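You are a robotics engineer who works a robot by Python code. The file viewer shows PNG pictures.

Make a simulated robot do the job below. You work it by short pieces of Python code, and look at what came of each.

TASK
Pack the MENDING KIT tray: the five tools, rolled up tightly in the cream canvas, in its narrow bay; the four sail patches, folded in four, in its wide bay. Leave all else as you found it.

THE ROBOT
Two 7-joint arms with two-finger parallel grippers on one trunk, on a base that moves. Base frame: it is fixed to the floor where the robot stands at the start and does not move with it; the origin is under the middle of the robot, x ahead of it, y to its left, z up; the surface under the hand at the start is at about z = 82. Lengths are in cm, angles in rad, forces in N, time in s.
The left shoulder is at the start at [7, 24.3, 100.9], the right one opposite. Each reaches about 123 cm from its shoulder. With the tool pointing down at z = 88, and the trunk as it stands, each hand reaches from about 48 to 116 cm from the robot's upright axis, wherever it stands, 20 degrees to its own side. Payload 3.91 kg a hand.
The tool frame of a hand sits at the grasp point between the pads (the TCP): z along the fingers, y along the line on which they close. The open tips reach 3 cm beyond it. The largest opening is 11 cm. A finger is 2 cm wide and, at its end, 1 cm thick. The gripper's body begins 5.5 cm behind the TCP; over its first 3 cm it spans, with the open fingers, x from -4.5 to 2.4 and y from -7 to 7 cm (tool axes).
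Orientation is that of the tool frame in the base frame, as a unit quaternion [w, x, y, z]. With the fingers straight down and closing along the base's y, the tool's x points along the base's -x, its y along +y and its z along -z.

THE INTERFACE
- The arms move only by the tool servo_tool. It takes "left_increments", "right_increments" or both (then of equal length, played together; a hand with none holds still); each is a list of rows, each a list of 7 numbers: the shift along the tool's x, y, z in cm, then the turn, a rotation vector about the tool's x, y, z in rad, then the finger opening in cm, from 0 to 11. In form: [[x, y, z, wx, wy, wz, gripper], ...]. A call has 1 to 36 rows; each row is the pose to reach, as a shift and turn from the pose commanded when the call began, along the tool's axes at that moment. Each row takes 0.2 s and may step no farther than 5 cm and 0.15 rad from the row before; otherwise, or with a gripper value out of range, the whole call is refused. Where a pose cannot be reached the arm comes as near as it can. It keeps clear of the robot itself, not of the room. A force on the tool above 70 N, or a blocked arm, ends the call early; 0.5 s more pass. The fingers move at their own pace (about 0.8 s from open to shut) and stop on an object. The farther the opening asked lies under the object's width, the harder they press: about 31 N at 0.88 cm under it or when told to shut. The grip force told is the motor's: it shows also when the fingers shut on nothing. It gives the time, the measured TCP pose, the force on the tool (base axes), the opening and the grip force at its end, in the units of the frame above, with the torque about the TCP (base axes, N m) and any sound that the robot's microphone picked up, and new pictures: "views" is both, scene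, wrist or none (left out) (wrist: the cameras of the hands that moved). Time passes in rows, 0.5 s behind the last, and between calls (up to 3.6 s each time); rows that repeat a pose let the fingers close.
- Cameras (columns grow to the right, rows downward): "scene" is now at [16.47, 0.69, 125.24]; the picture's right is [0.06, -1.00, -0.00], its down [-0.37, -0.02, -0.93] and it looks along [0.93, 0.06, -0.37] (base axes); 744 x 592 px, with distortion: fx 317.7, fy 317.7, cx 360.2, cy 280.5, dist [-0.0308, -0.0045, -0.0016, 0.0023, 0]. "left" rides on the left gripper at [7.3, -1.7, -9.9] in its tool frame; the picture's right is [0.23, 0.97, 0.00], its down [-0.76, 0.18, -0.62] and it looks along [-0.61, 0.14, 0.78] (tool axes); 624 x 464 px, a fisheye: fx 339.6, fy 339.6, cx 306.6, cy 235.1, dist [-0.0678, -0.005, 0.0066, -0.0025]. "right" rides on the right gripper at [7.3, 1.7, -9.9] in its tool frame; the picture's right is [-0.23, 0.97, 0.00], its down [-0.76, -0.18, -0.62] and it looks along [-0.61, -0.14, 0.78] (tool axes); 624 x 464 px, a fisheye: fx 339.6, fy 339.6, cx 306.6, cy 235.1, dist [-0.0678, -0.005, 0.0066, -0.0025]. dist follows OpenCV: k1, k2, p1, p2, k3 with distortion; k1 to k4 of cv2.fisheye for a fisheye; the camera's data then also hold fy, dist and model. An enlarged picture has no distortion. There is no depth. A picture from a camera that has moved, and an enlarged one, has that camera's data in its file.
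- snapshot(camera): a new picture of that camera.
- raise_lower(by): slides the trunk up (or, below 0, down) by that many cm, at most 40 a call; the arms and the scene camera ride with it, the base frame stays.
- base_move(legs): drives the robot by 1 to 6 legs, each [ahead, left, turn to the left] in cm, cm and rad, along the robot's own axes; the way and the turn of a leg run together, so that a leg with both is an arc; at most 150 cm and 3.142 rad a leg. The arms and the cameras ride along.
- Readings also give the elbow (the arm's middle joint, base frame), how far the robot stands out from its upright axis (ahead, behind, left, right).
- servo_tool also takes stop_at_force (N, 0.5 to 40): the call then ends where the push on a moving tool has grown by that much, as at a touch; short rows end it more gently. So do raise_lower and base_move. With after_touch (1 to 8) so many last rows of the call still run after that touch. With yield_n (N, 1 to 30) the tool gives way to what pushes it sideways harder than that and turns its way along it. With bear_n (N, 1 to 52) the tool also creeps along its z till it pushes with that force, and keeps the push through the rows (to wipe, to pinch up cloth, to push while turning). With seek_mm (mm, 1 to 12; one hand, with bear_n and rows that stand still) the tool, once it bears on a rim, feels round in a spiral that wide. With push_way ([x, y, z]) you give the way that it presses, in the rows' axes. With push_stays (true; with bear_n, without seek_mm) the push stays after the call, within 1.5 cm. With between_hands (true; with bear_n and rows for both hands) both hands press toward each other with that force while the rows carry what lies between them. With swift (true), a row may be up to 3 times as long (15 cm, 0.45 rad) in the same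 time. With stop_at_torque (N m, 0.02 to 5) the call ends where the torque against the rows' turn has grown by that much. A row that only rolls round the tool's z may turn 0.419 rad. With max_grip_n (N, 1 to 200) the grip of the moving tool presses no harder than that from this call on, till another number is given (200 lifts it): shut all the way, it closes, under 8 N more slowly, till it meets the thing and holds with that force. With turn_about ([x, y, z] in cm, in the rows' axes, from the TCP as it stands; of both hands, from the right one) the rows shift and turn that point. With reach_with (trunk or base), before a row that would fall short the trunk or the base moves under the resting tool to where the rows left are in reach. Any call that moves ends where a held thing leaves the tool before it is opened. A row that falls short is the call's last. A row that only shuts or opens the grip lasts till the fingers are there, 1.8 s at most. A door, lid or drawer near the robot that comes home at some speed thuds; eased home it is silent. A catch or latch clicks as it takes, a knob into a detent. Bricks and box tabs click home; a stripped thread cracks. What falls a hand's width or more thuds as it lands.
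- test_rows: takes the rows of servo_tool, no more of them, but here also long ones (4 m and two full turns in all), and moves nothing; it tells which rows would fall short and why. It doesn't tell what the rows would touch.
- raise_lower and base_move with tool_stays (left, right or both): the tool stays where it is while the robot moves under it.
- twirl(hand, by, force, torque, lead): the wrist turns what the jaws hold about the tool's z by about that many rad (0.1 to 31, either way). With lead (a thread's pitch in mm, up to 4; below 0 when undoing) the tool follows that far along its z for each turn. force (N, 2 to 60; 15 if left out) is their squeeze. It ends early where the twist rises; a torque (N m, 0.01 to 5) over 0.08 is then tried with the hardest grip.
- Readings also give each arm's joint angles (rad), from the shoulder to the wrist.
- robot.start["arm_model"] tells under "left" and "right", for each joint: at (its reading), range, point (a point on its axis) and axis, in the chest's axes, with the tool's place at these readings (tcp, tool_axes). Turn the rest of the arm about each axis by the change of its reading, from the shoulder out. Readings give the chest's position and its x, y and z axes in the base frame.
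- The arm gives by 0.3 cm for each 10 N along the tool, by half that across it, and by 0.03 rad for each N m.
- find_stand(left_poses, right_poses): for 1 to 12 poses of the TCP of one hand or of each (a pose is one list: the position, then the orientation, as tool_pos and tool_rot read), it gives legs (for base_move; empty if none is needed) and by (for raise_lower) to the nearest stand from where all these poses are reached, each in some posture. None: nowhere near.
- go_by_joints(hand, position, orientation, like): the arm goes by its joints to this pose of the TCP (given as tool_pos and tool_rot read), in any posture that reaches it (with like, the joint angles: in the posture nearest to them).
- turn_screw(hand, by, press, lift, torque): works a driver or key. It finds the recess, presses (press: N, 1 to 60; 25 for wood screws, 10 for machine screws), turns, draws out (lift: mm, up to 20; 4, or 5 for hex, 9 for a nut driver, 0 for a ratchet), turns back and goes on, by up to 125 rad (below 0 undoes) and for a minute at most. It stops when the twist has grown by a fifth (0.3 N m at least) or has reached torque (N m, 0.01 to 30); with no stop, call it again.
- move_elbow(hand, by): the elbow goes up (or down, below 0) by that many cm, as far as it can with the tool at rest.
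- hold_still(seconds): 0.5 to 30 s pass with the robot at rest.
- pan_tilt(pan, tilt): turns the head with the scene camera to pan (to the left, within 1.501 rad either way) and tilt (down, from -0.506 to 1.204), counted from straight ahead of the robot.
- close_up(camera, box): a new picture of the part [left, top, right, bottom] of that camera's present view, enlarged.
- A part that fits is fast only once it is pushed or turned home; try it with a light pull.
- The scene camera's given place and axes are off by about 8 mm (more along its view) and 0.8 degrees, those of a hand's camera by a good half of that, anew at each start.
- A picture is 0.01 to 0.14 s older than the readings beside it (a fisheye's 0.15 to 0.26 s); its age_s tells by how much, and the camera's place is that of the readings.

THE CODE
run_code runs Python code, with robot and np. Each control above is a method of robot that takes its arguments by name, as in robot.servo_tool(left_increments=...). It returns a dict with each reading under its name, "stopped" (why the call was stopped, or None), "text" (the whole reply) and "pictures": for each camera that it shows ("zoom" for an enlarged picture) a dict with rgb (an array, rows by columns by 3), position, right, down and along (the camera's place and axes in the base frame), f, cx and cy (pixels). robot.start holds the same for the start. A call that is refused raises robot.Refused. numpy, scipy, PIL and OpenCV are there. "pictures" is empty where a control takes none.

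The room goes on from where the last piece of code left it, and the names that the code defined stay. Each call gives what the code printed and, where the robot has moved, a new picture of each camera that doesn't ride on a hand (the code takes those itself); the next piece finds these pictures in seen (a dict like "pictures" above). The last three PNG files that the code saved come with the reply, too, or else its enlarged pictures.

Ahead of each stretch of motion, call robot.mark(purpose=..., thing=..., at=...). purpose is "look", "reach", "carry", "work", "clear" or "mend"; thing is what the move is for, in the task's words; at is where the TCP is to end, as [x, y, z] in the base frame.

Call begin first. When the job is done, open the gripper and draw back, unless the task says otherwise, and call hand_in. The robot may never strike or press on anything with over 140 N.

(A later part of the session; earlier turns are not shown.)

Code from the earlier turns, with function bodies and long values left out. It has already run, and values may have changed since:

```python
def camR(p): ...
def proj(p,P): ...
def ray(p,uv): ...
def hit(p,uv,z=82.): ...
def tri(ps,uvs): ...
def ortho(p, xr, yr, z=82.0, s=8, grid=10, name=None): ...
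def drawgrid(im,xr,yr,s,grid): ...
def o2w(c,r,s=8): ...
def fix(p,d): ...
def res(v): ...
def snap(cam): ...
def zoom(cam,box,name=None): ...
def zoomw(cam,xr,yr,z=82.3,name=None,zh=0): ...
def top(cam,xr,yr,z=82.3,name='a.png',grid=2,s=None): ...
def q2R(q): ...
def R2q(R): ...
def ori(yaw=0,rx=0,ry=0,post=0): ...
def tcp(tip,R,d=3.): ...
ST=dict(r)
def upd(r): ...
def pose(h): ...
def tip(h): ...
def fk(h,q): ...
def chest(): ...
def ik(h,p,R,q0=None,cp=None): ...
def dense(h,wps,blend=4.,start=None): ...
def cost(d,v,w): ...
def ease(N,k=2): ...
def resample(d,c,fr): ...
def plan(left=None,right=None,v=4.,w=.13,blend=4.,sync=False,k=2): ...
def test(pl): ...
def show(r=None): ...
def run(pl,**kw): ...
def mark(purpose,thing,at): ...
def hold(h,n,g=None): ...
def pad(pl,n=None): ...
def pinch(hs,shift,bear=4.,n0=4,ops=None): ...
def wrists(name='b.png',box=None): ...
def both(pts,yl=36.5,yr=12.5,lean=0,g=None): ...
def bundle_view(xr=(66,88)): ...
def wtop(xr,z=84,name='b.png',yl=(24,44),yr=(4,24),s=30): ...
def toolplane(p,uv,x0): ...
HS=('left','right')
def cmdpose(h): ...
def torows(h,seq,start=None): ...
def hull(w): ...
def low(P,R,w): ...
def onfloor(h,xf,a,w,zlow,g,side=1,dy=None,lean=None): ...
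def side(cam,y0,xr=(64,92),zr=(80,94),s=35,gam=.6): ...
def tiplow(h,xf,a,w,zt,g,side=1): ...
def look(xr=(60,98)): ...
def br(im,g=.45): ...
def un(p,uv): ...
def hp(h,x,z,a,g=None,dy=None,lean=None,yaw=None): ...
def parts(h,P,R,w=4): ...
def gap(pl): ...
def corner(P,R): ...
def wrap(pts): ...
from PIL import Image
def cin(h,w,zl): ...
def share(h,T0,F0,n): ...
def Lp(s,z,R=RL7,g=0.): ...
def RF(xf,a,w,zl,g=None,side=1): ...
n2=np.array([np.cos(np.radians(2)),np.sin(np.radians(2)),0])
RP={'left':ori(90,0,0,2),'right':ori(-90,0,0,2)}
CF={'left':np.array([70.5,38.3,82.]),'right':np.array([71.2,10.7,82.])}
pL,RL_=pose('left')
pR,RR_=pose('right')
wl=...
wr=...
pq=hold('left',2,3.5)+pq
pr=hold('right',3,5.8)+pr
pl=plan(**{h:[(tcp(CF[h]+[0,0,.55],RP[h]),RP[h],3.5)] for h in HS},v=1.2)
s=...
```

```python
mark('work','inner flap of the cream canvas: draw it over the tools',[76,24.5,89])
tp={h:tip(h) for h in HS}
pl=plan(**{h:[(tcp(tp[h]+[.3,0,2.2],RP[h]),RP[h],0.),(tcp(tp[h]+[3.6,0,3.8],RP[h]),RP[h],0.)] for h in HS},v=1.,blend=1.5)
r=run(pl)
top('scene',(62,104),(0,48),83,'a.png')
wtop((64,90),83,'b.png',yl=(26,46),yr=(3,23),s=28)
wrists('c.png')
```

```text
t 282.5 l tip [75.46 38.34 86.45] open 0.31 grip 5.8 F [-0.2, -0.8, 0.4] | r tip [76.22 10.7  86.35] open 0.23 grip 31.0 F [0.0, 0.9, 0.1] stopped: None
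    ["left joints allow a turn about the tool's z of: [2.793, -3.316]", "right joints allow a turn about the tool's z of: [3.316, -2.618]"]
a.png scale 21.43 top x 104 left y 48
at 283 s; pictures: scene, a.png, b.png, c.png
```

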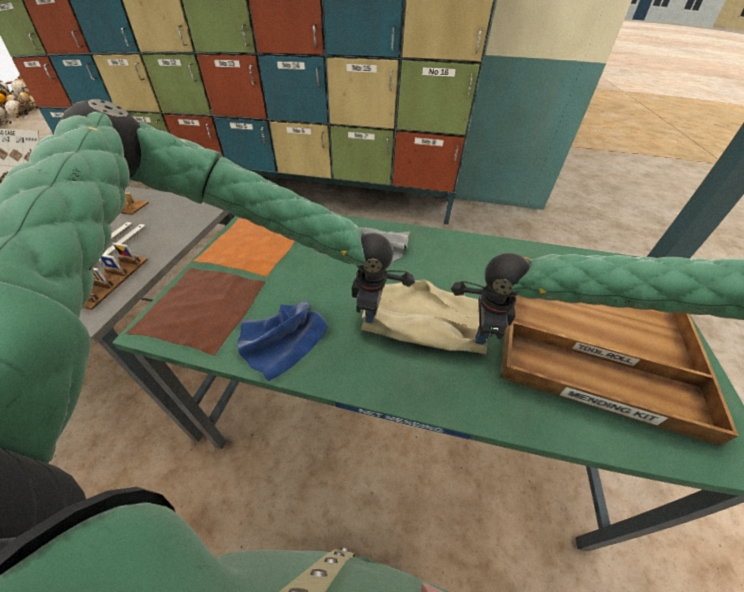

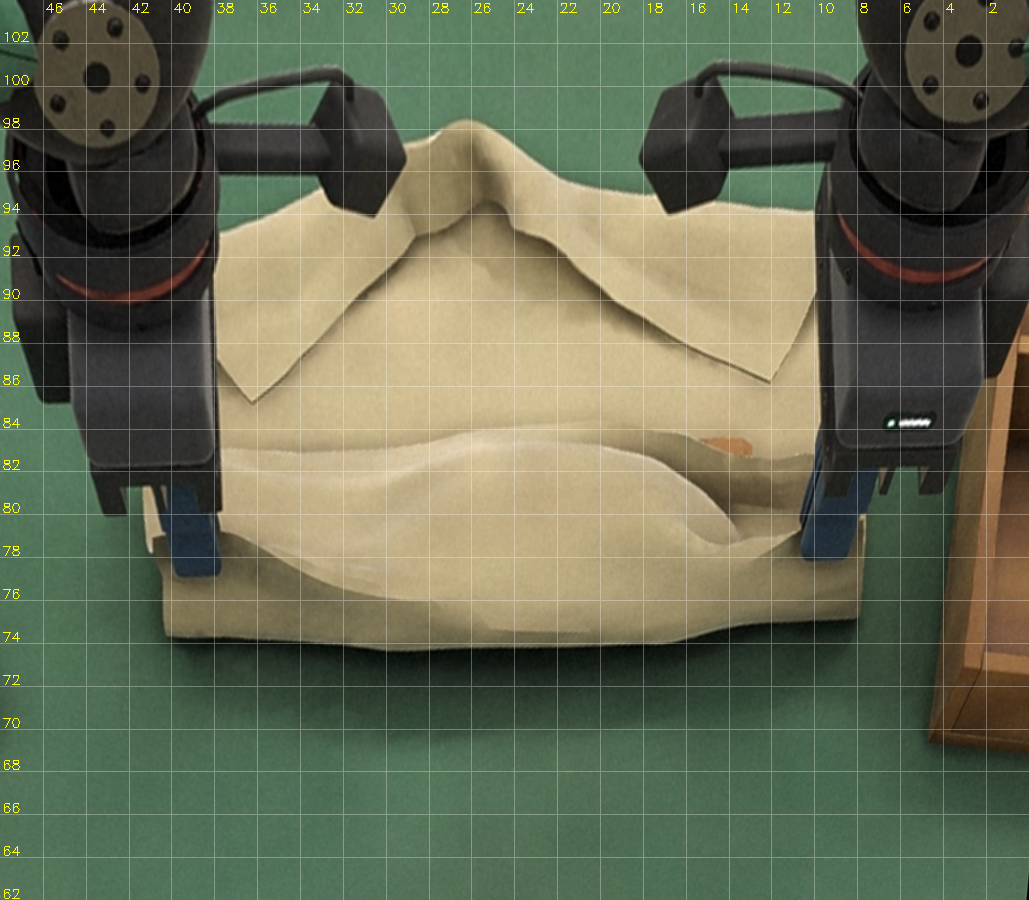

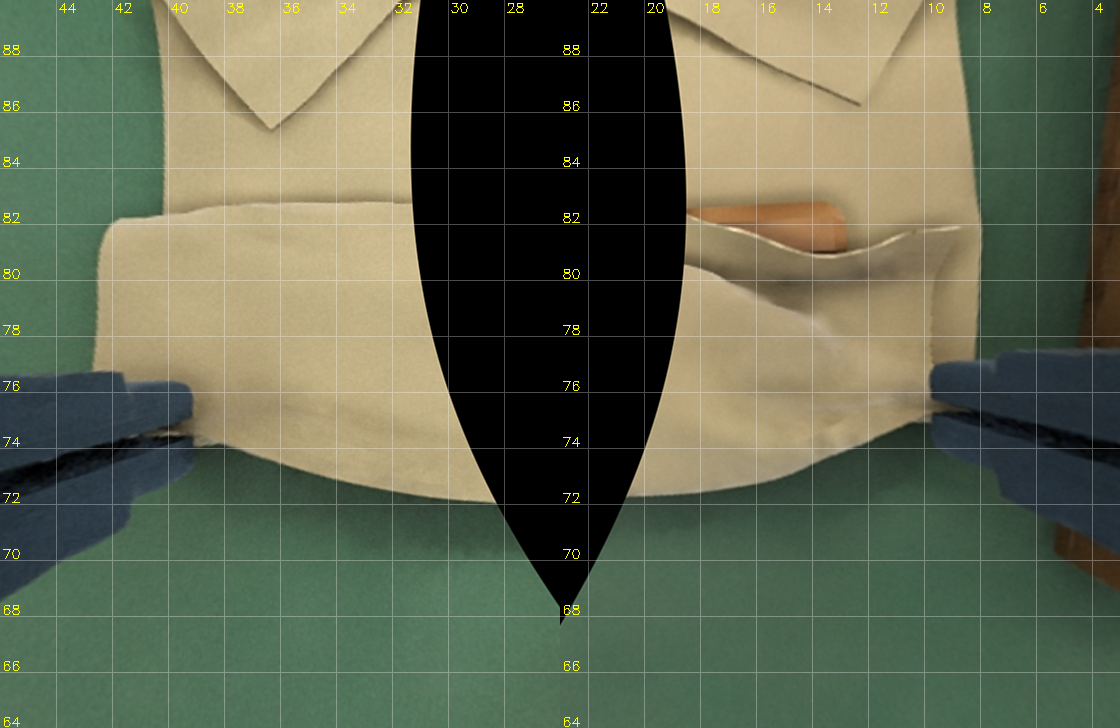

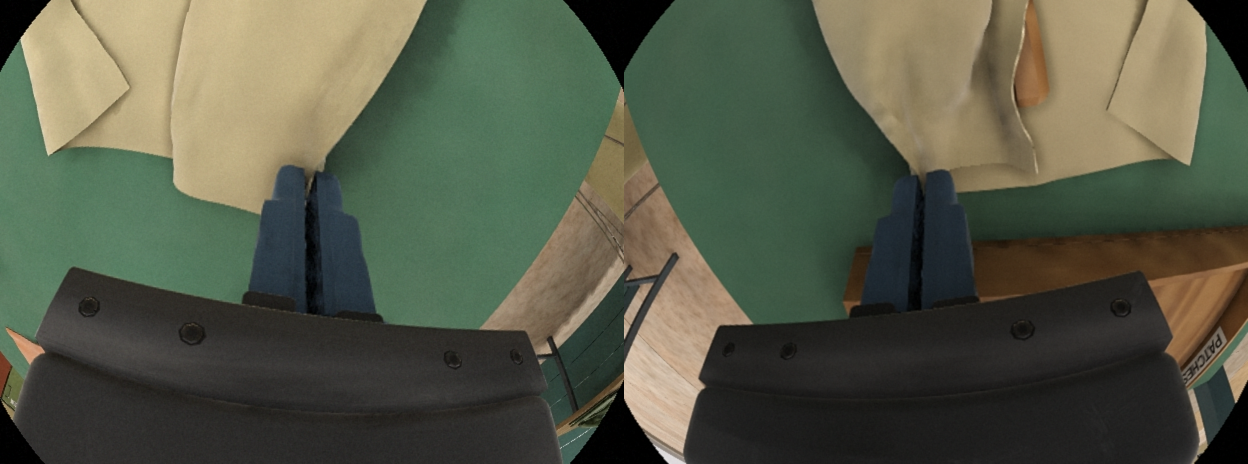

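```python
tp={h:tip(h) for h in HS}
pl=plan(left=[(tcp(tp['left']+[2.8,.4,1.2],RP['left']),RP['left'],0.)],right=[(tcp(tp['right']+[3.4,-.3,2.0],RP['right']),RP['right'],0.)],v=1.,sync=True)
r=run(pl)
top('scene',(62,104),(0,48),83,'a.png')
wtop((66,92),83,'b.png',yl=(26,46),yr=(3,23),s=28)
wrists('c.png')
```

```text
t 284.4 l tip [78.21 38.73 87.7 ] open 0.31 grip 5.9 F [0.0, -0.7, 0.3] | r tip [79.64 10.4  88.4 ] open 0.23 grip 30.9 F [-0.5, 1.2, -0.2] stopped: None
    ["left joints allow a turn about the tool's z of: [2.618, -3.316]", "right joints allow a turn about the tool's z of: [3.491, -2.618]"]
a.png scale 21.43 top x 104 left y 48
at 284 s; pictures: scene, a.png, b.png, c.png
```

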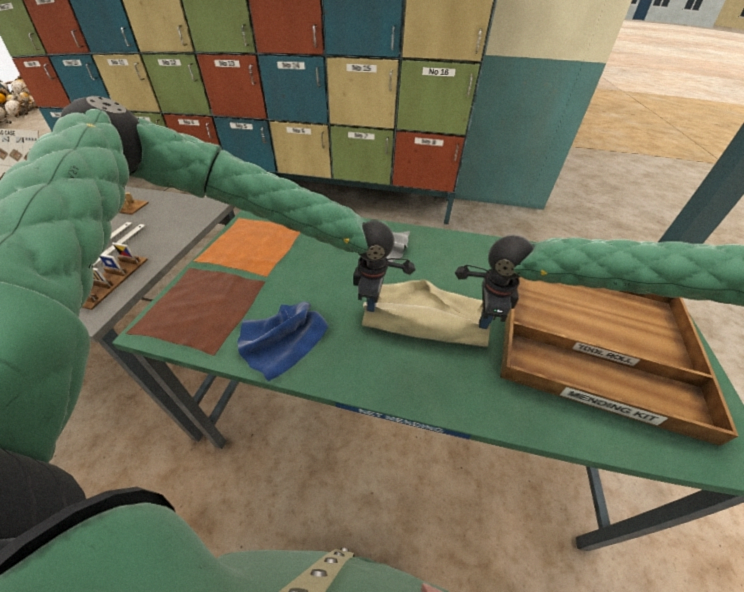

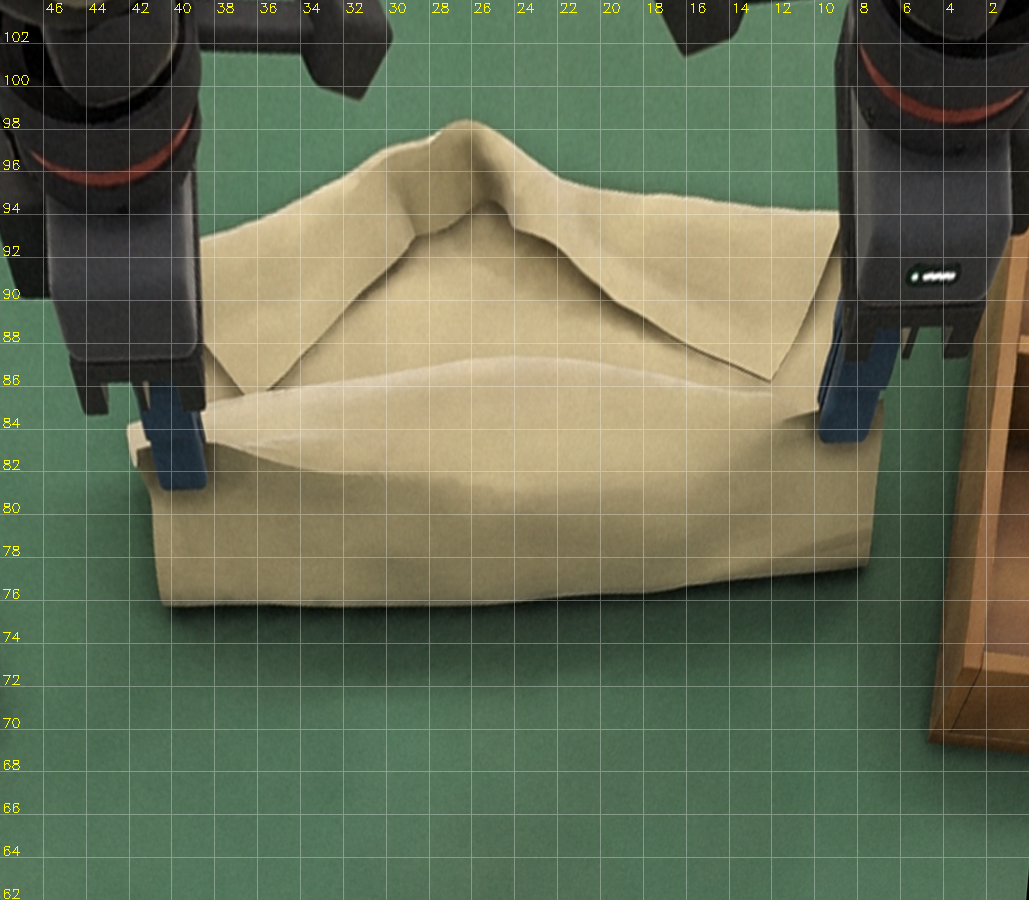

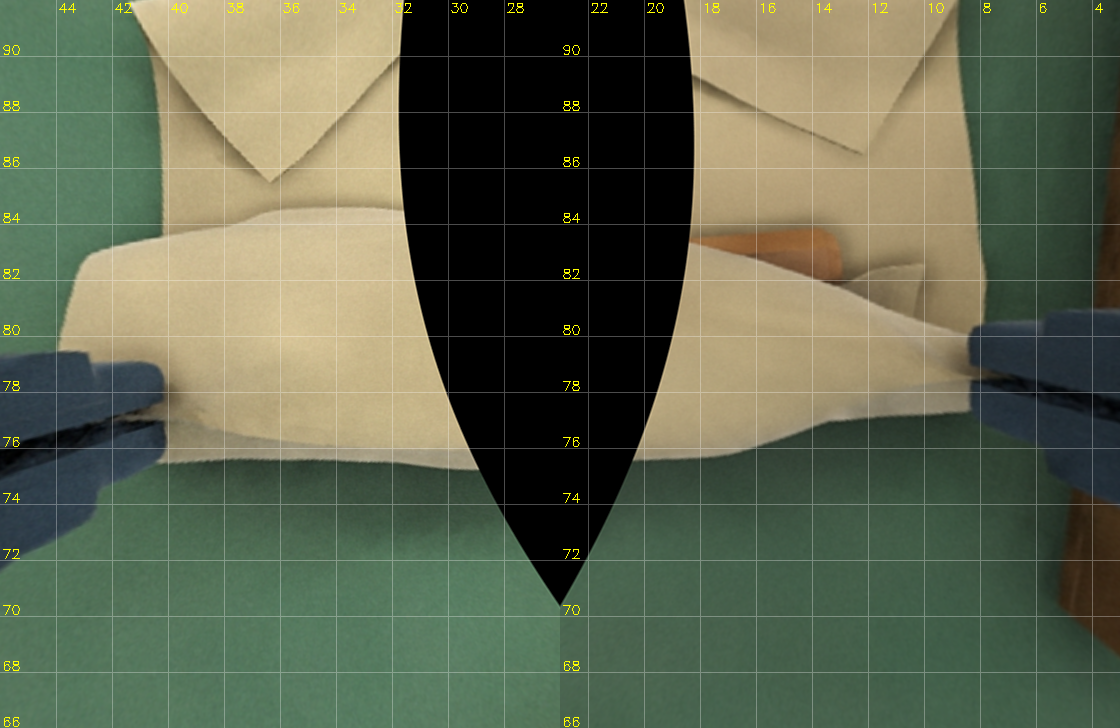

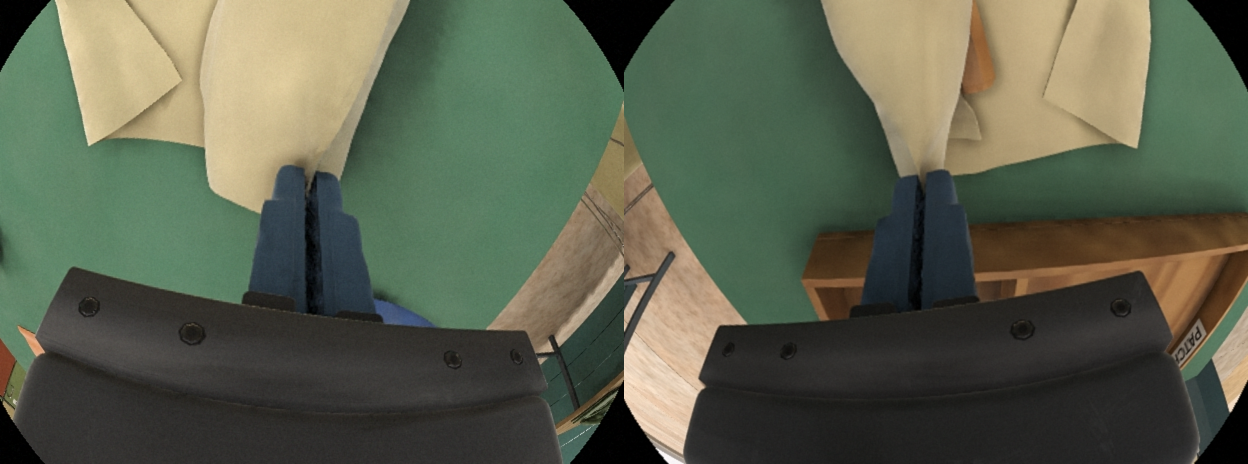

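```python
tp={h:tip(h) for h in HS}
e={'left':np.array([80.6,38.8,85.8]),'right':np.array([82.3,10.3,86.2])}
pl=plan(**{h:[(tcp(e[h],RP[h]),RP[h],0.)] for h in HS},v=1.,sync=True)
for h in HS:
    p1=pl[h][-1][0]
    pl[h]+=[(p1+[d,0,z_],RP[h],g) for d,z_,g in [(0.3,0,1.3),(.7,0,2.),(1.0,.4,2.4),(1.4,1.6,2.4),(2,3,2.4),(2.6,3.8,2.4),(3,4,2.4)]]
r=run(pl)
top('scene',(62,104),(0,48),83,'a.png')
wtop((70,100),83,'b.png',yl=(26,46),yr=(3,23),s=28)
wrists('c.png')
```

```text
t 287.5 l tip [83.63 38.75 89.85] open 2.42 grip 0.2 F [0.2, -0.2, 0.1] | r tip [85.32 10.32 90.23] open 2.44 grip 0.1 F [0.0, -0.3, 0.3] stopped: None
    ["left joints allow a turn about the tool's z of: [2.443, -3.316]", "right joints allow a turn about the tool's z of: [3.491, -2.443]"]
a.png scale 21.43 top x 104 left y 48
at 287 s; pictures: scene, a.png, b.png, c.png
```

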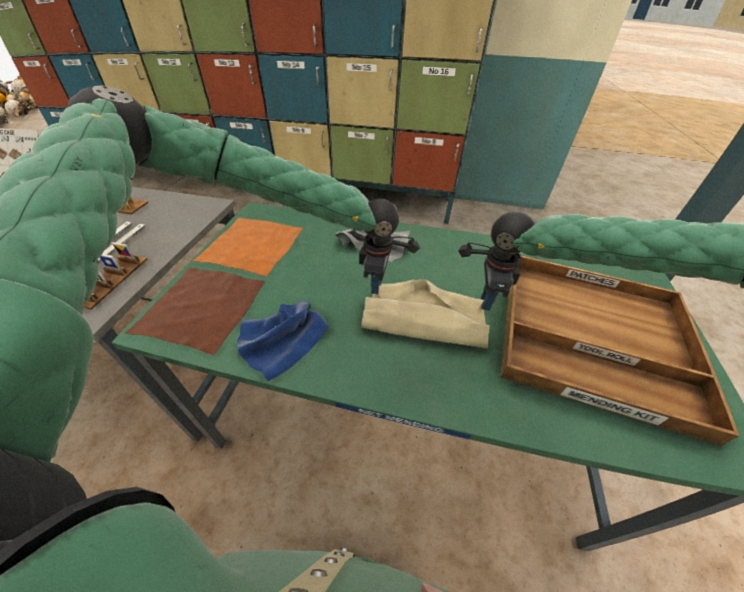

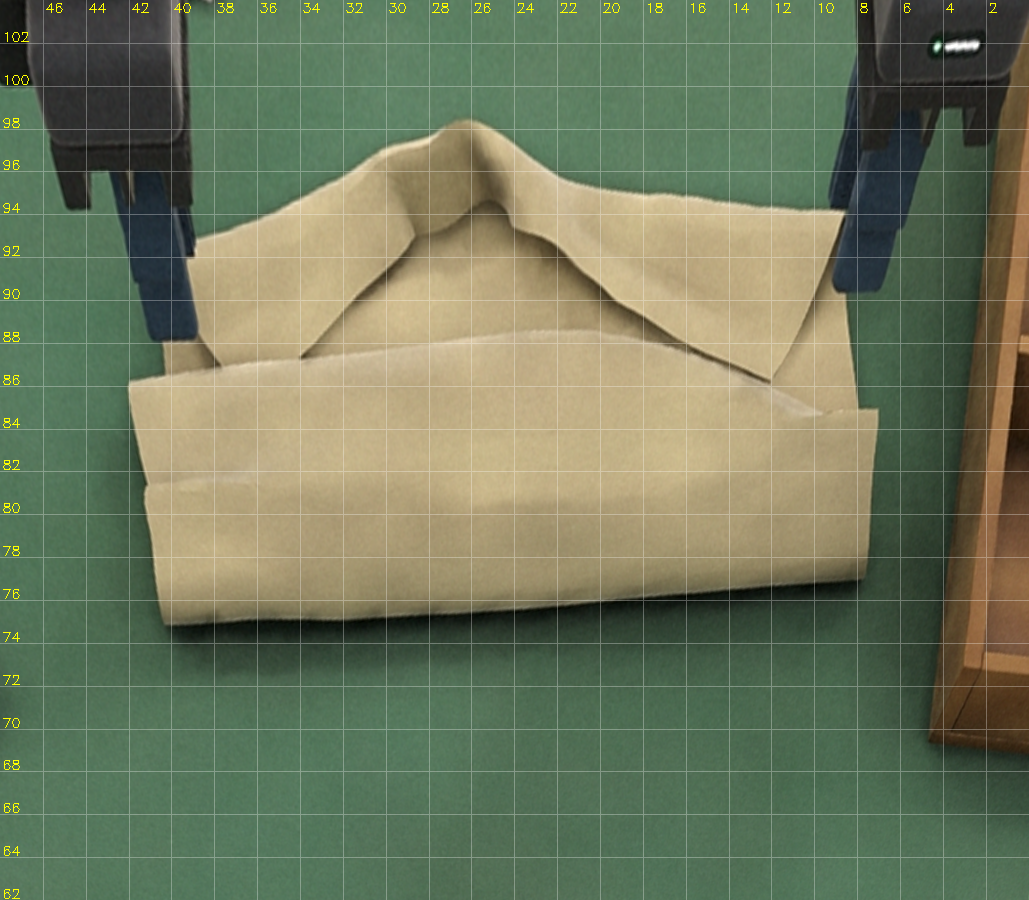

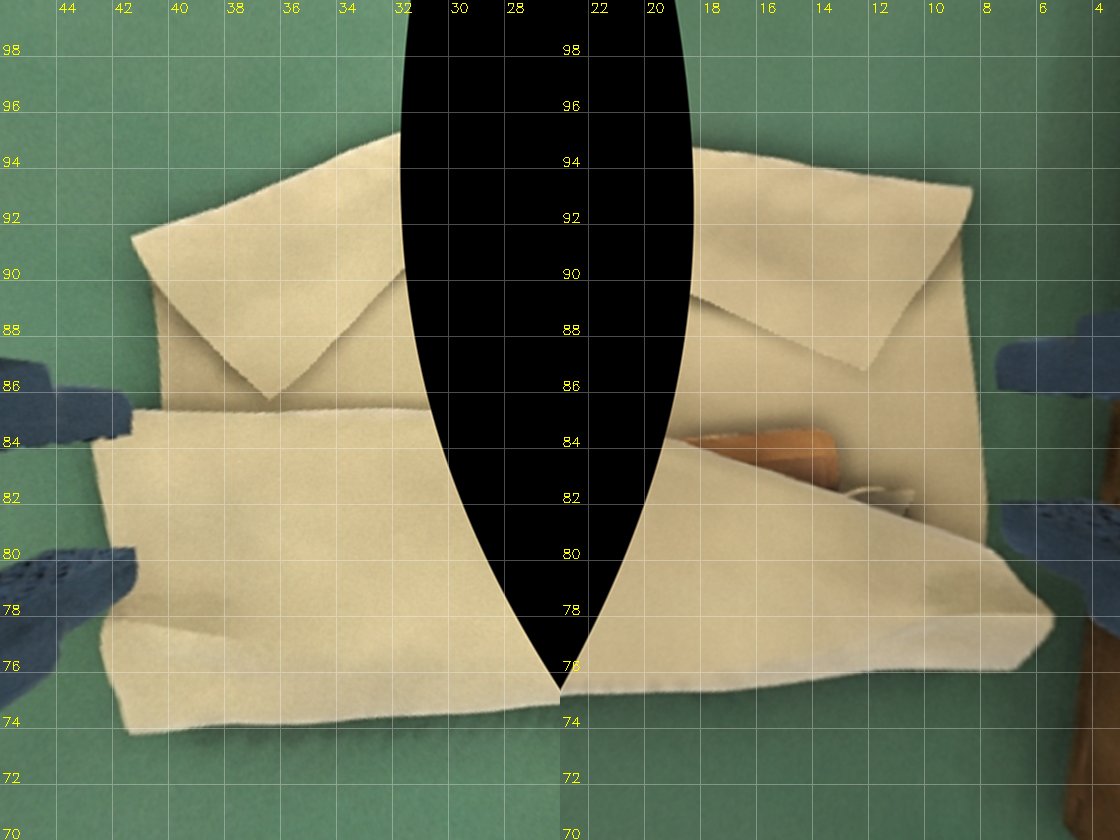

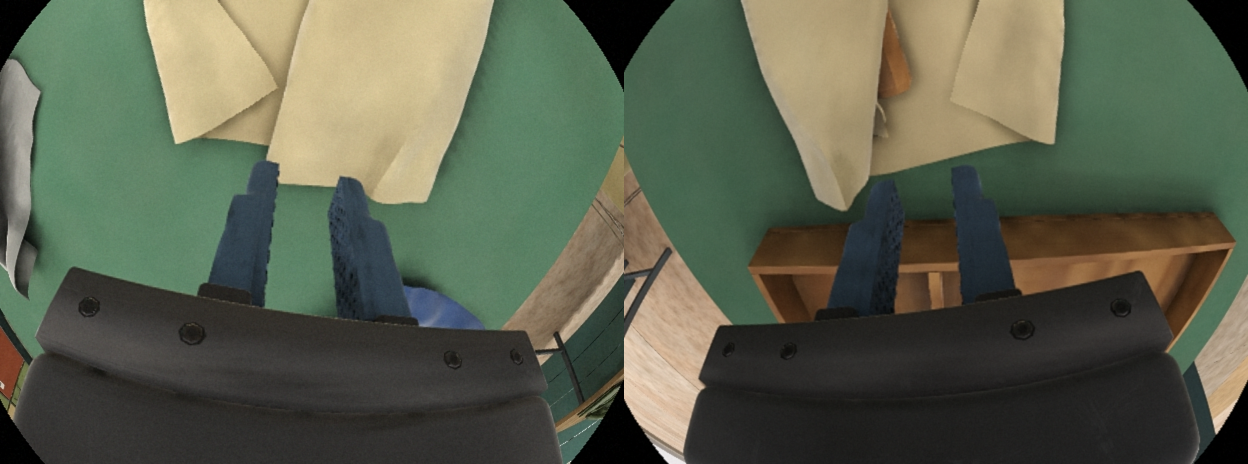

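```python
mark('work','turned-in corners of the cream canvas',[98,25,85.4])
A={'left':np.array([88.6,36.3,82.]),'right':np.array([89.3,13.2,82.])}
B={'left':np.array([97.8,39.6,82.]),'right':np.array([98.6,11.8,82.])}
pl=plan(**{h:[(tcp(A[h]+[0,0,5],RP[h]),RP[h],0.),(tcp(A[h]+[0,0,.5],RP[h]),RP[h],0.)] for h in HS},v=2.,blend=2.)
print(gap(pl).min()); r=run(pl)
pl={}
for h in HS:
    p1,R1=pose(h); d=B[h]-A[h]
    pl[h]=[(p1+d*u,R1,0.) for u in (0,0,0,.04,.12,.23,.35,.47,.59,.71,.82,.92,1.)]
r=run(pl,bear_n=2)
top('scene',(68,110),(0,48),82.5,'a.png')
wtop((76,106),82.5,'b.png',yl=(26,46),yr=(3,23),s=28)
```

```text
5.1
t 289.6 l tip [88.6  36.32 82.47] open 0.00 grip 22.8 F [0.1, -0.5, 0.4] | r tip [89.29 13.25 82.46] open 0.00 grip 22.3 F [0.1, 0.4, 0.5] stopped: None
    ["left joints allow a turn about the tool's z of: [2.443, -3.491]", "right joints allow a turn about the tool's z of: [3.491, -2.443]"]
t 292.6 l tip [97.81 39.63 82.32] open 0.00 grip 23.7 F [-1.1, -2.0, 1.6] | r tip [98.6  11.8  82.29] open 0.00 grip 22.1 F [-1.5, 1.0, 2.7] stopped: None
    ["left joints allow a turn about the tool's z of: [2.269, -3.84]", "right joints allow a turn about the tool's z of: [3.665, -2.094]"]
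a.png scale 21.43 top x 110 left y 48
at 293 s; pictures: scene, a.png, b.png
```

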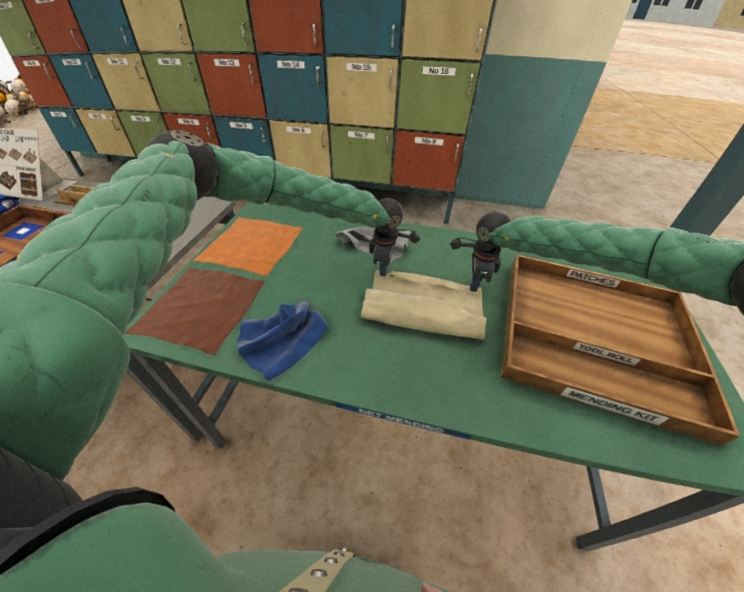

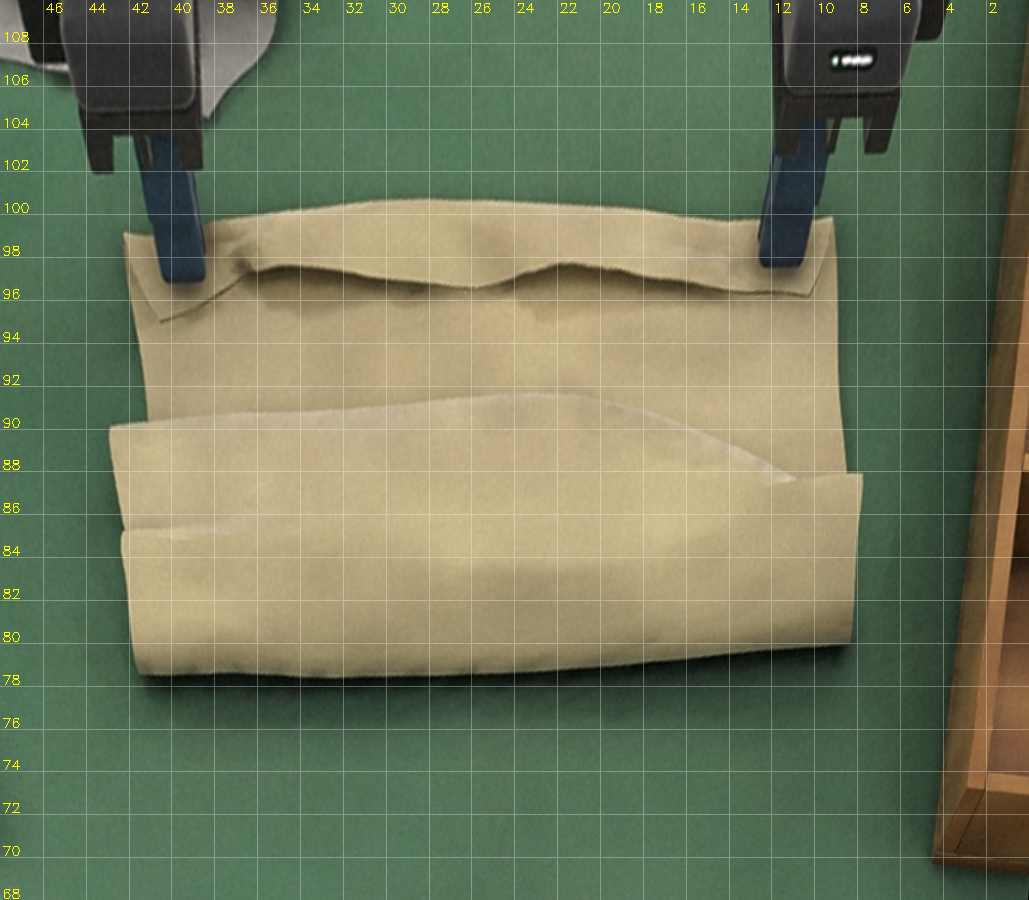

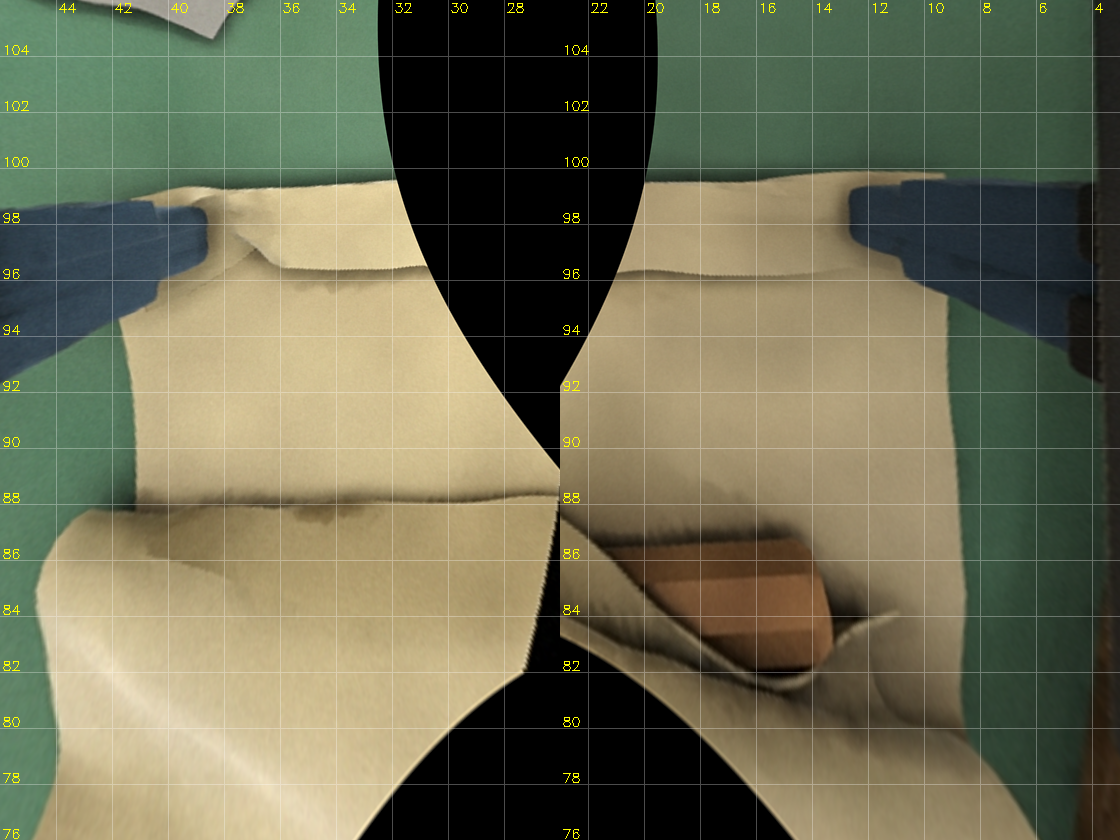

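```python
pL,RL_=pose('left'); pR,RR_=pose('right')
RPIN=ori(90,0,18,2); RS=ori(0,0,0,2)
wl=[(pL+[2.5,0,.15],RL_,0.),(pL+[4.5,0,2.5],RL_,0.),(tcp([103,30,87],RPIN),RPIN,0.),(tcp([100.5,25.5,86],RPIN),RPIN,0.)]
wr=[(pR+[2.5,0,.15],RR_,0.),(pR+[4.5,0,2.5],RR_,0.),(tcp([96,10,90],ori(-55,0,0,2)),ori(-55,0,0,2),9.),(tcp([90.5,19,90],ori(-10,0,0,2)),ori(-10,0,0,2),9.),(tcp([90.4,25,88],RS),RS,9.)]
pq=plan(left=wl,v=1.3,w=.1,blend=1.5)['left']; pr=plan(right=wr,v=2.2,w=.14,blend=2.)['right']
pl=pad({'left':pq,'right':pr}); print(len(pq),len(pr),gap(pl),test(pl)['text'][:200])
if gap(pl).min()>2.4:
    mark('reach','cream canvas: pin the flap, brace the bundle',[90.4,25,91])
    r=run(pl)
    top('scene',(68,110),(0,48),82.5,'a.png')
    wrists('c.png')
```

```text
18 18 [ 9.9  9.9  9.9  9.9  9.7  9.9 11.3 12.5 11.4 10.2  9.5  8.8  7.5  6.5  6.2  5.6  5.3  5.2] every row is in reach
t 297.5 l tip [100.5   25.6   86.06] open 0.00 grip 23.2 F [0.7, 0.3, 0.4] | r tip [90.36 25.   88.  ] open 9.05 grip 0.0 F [-0.3, -0.1, 0.2] stopped: None
    ["left joints allow a turn about the tool's z of: [2.094, -4.014]", "right joints allow a turn about the tool's z of: [5.061, -0.873]"]
a.png scale 21.43 top x 110 left y 48
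at 298 s; pictures: scene, a.png, c.png
```

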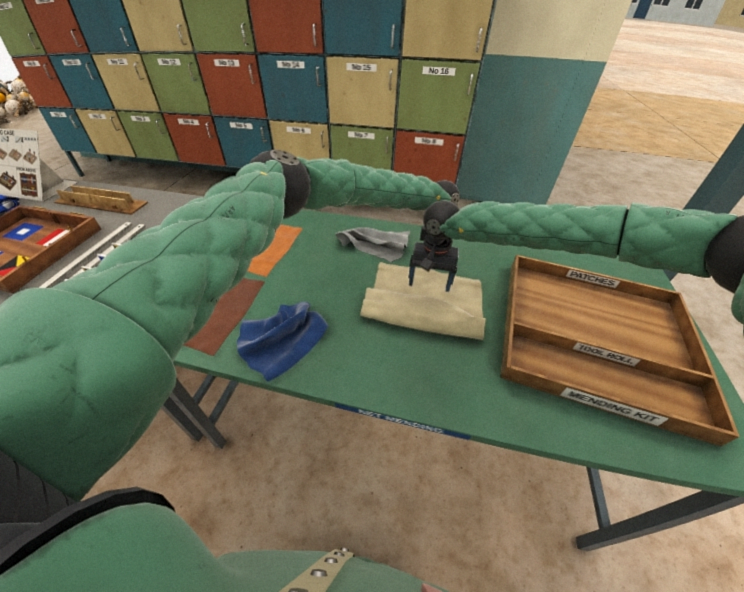

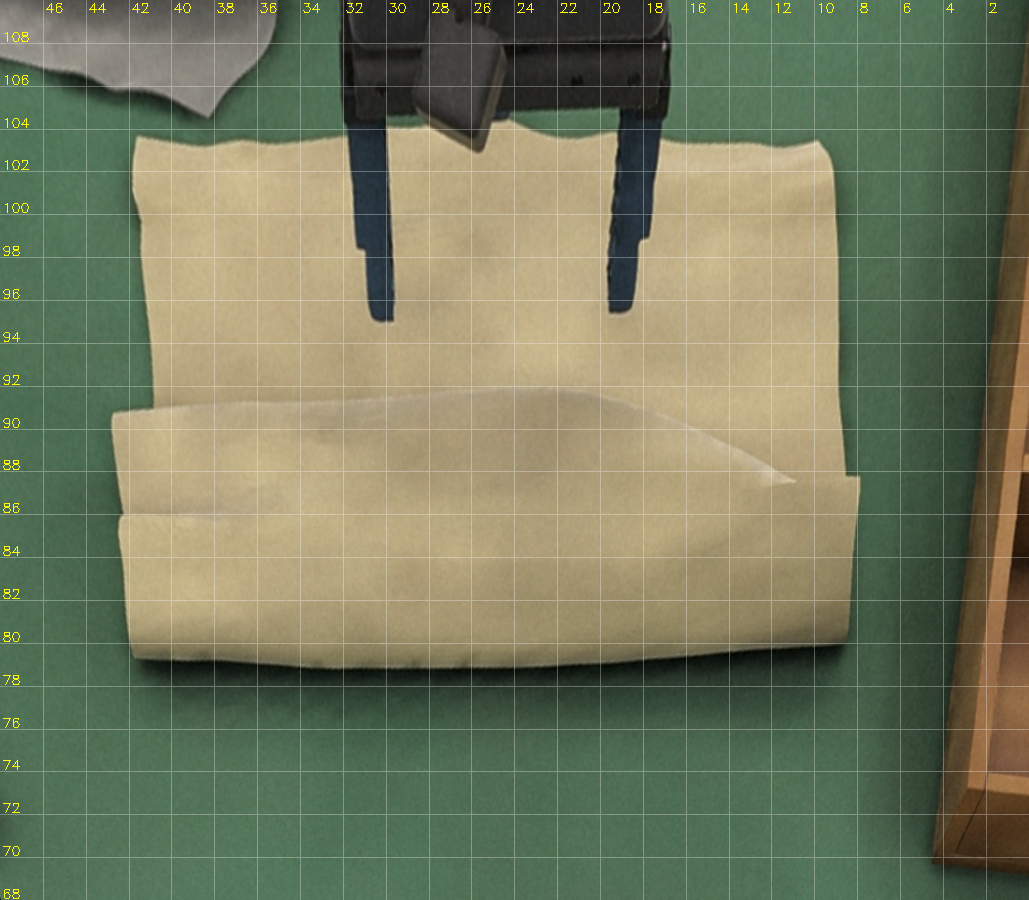

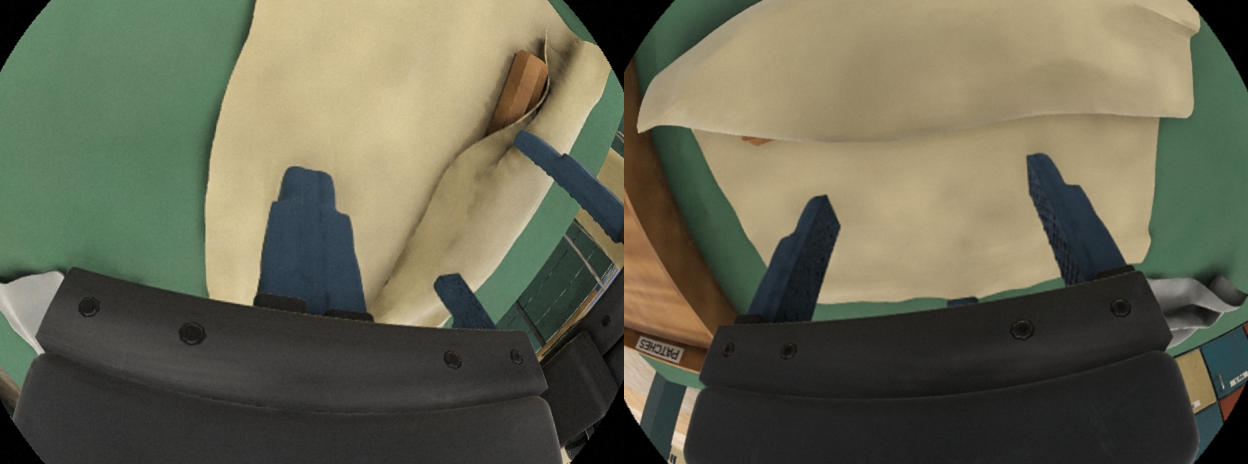

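```python
pl=plan(left=[(tcp([100.5,25.5,82.75],RPIN),RPIN,0.)],right=[(tcp([90.7,26.8,85.5],RS),RS,6.),(tcp([90.6,26.8,82.65],RS),RS,6.)],v=1.6,blend=1.5)
print(gap(pl).min()); r=run(pl)
r=run({'left':hold('left',5)},bear_n=12,push_stays=True)
mark('work','inner turn of the cream canvas: draw it tight',[85,26.6,85.7])
r=run(plan(right=[(tcp([85.0,26.6,82.65],RS),RS,6.)],v=.5),stop_at_force=6)
top('scene',(68,110),(0,48),83,'a.png')
wrists('c.png')
```

```text
4.8
t 299.0 l tip [100.43  25.46  82.76] open 0.00 grip 23.7 F [0.5, 0.3, -0.1] | r tip [90.67 26.83 82.65] open 6.03 grip 0.1 F [-0.2, 0.5, 0.0] stopped: None
    ["left joints allow a turn about the tool's z of: [2.094, -4.014]", "right joints allow a turn about the tool's z of: [5.061, -0.873]"]
t 300.3 l tip [100.35  25.44  82.41] open 0.00 grip 23.4 F [2.7, 2.1, 12.0] | r tip [90.65 26.86 82.68] open 6.03 grip 0.0 F [-0.2, 0.4, 0.2] stopped: None
    ['left_mean force: [2.1, 1.26, 9.94]', 'left_still pressing with: 12', 'right_mean force: [-0.15, 0.44, 0.21]', "left joints allow a turn about the tool's z of: [2.094, -4.014]"]
t 303.5 l tip [100.35  25.44  82.41] open 0.00 grip 24.3 F [2.1, 1.9, 11.8] | r tip [84.96 26.52 82.64] open 6.03 grip 0.1 F [0.9, 0.3, 0.6] stopped: None
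    ['left_still pressing with: 12', "right joints allow a turn about the tool's z of: [5.061, -1.047]"]
a.png scale 21.43 top x 110 left y 48
at 304 s; pictures: scene, a.png, c.png
```

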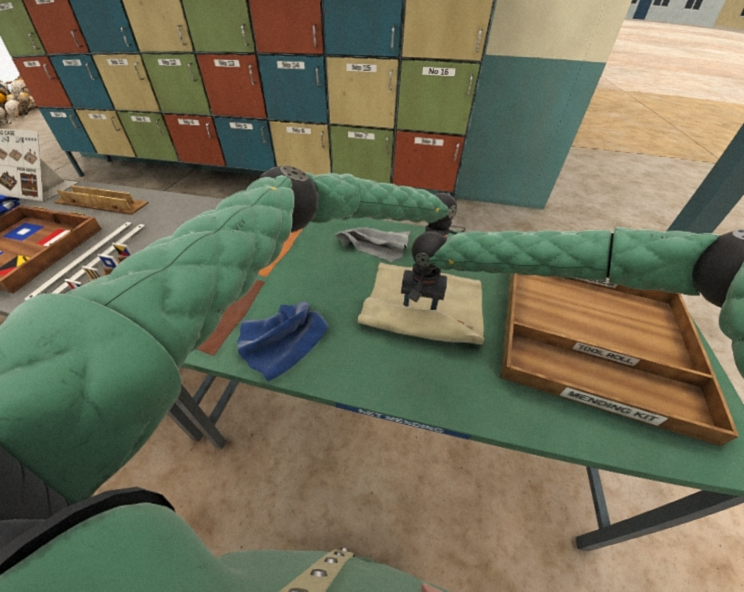

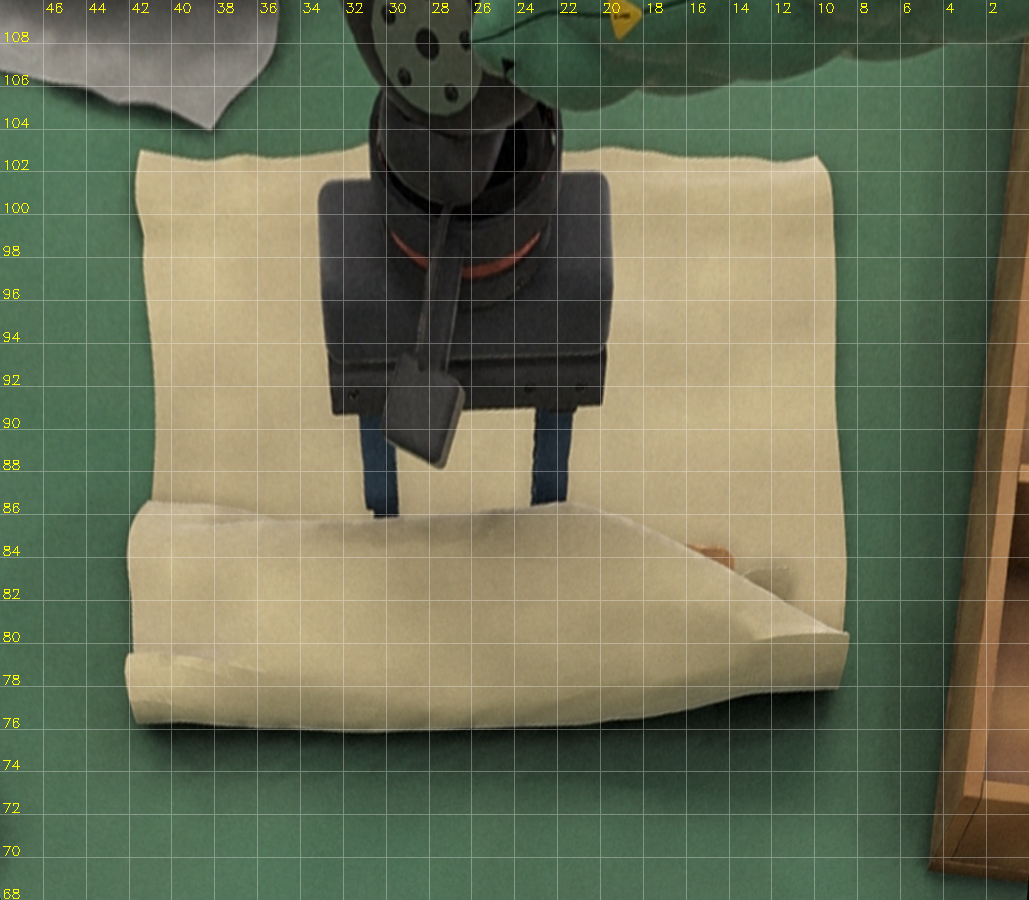

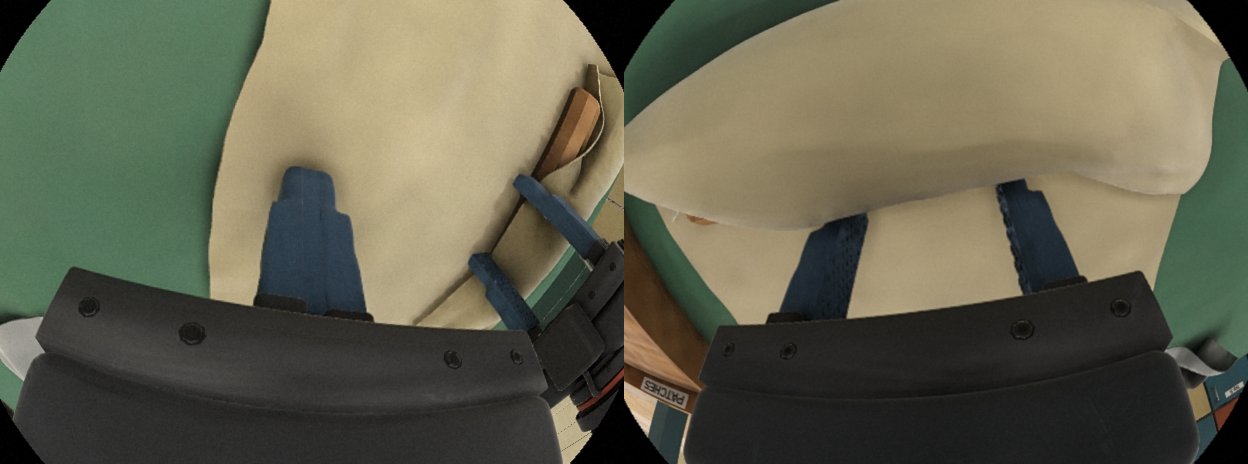

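```python
za=zoom('left',[420,50,624,330])
r=run(plan(right=[(tcp([82.5,26.5,82.55],RS),RS,6.)],v=.5),stop_at_force=6)
top('scene',(66,108),(0,48),83,'a.png')
zb=zoom('left',[420,50,624,330])
Image.fromarray(np.hstack([br(za['rgb'],.7),br(zb['rgb'],.7)])).save('b.png')
```

```text
t 305.4 l tip [100.33  25.43  82.41] open 0.00 grip 23.9 F [2.0, 2.1, 11.5] | r tip [82.55 26.53 82.59] open 6.03 grip 0.0 F [0.9, 0.3, 0.7] stopped: None
    ['left_still pressing with: 12', "right joints allow a turn about the tool's z of: [5.411, -1.047]"]
a.png scale 21.43 top x 108 left y 48
at 306 s; pictures: scene, a.png, b.png
```

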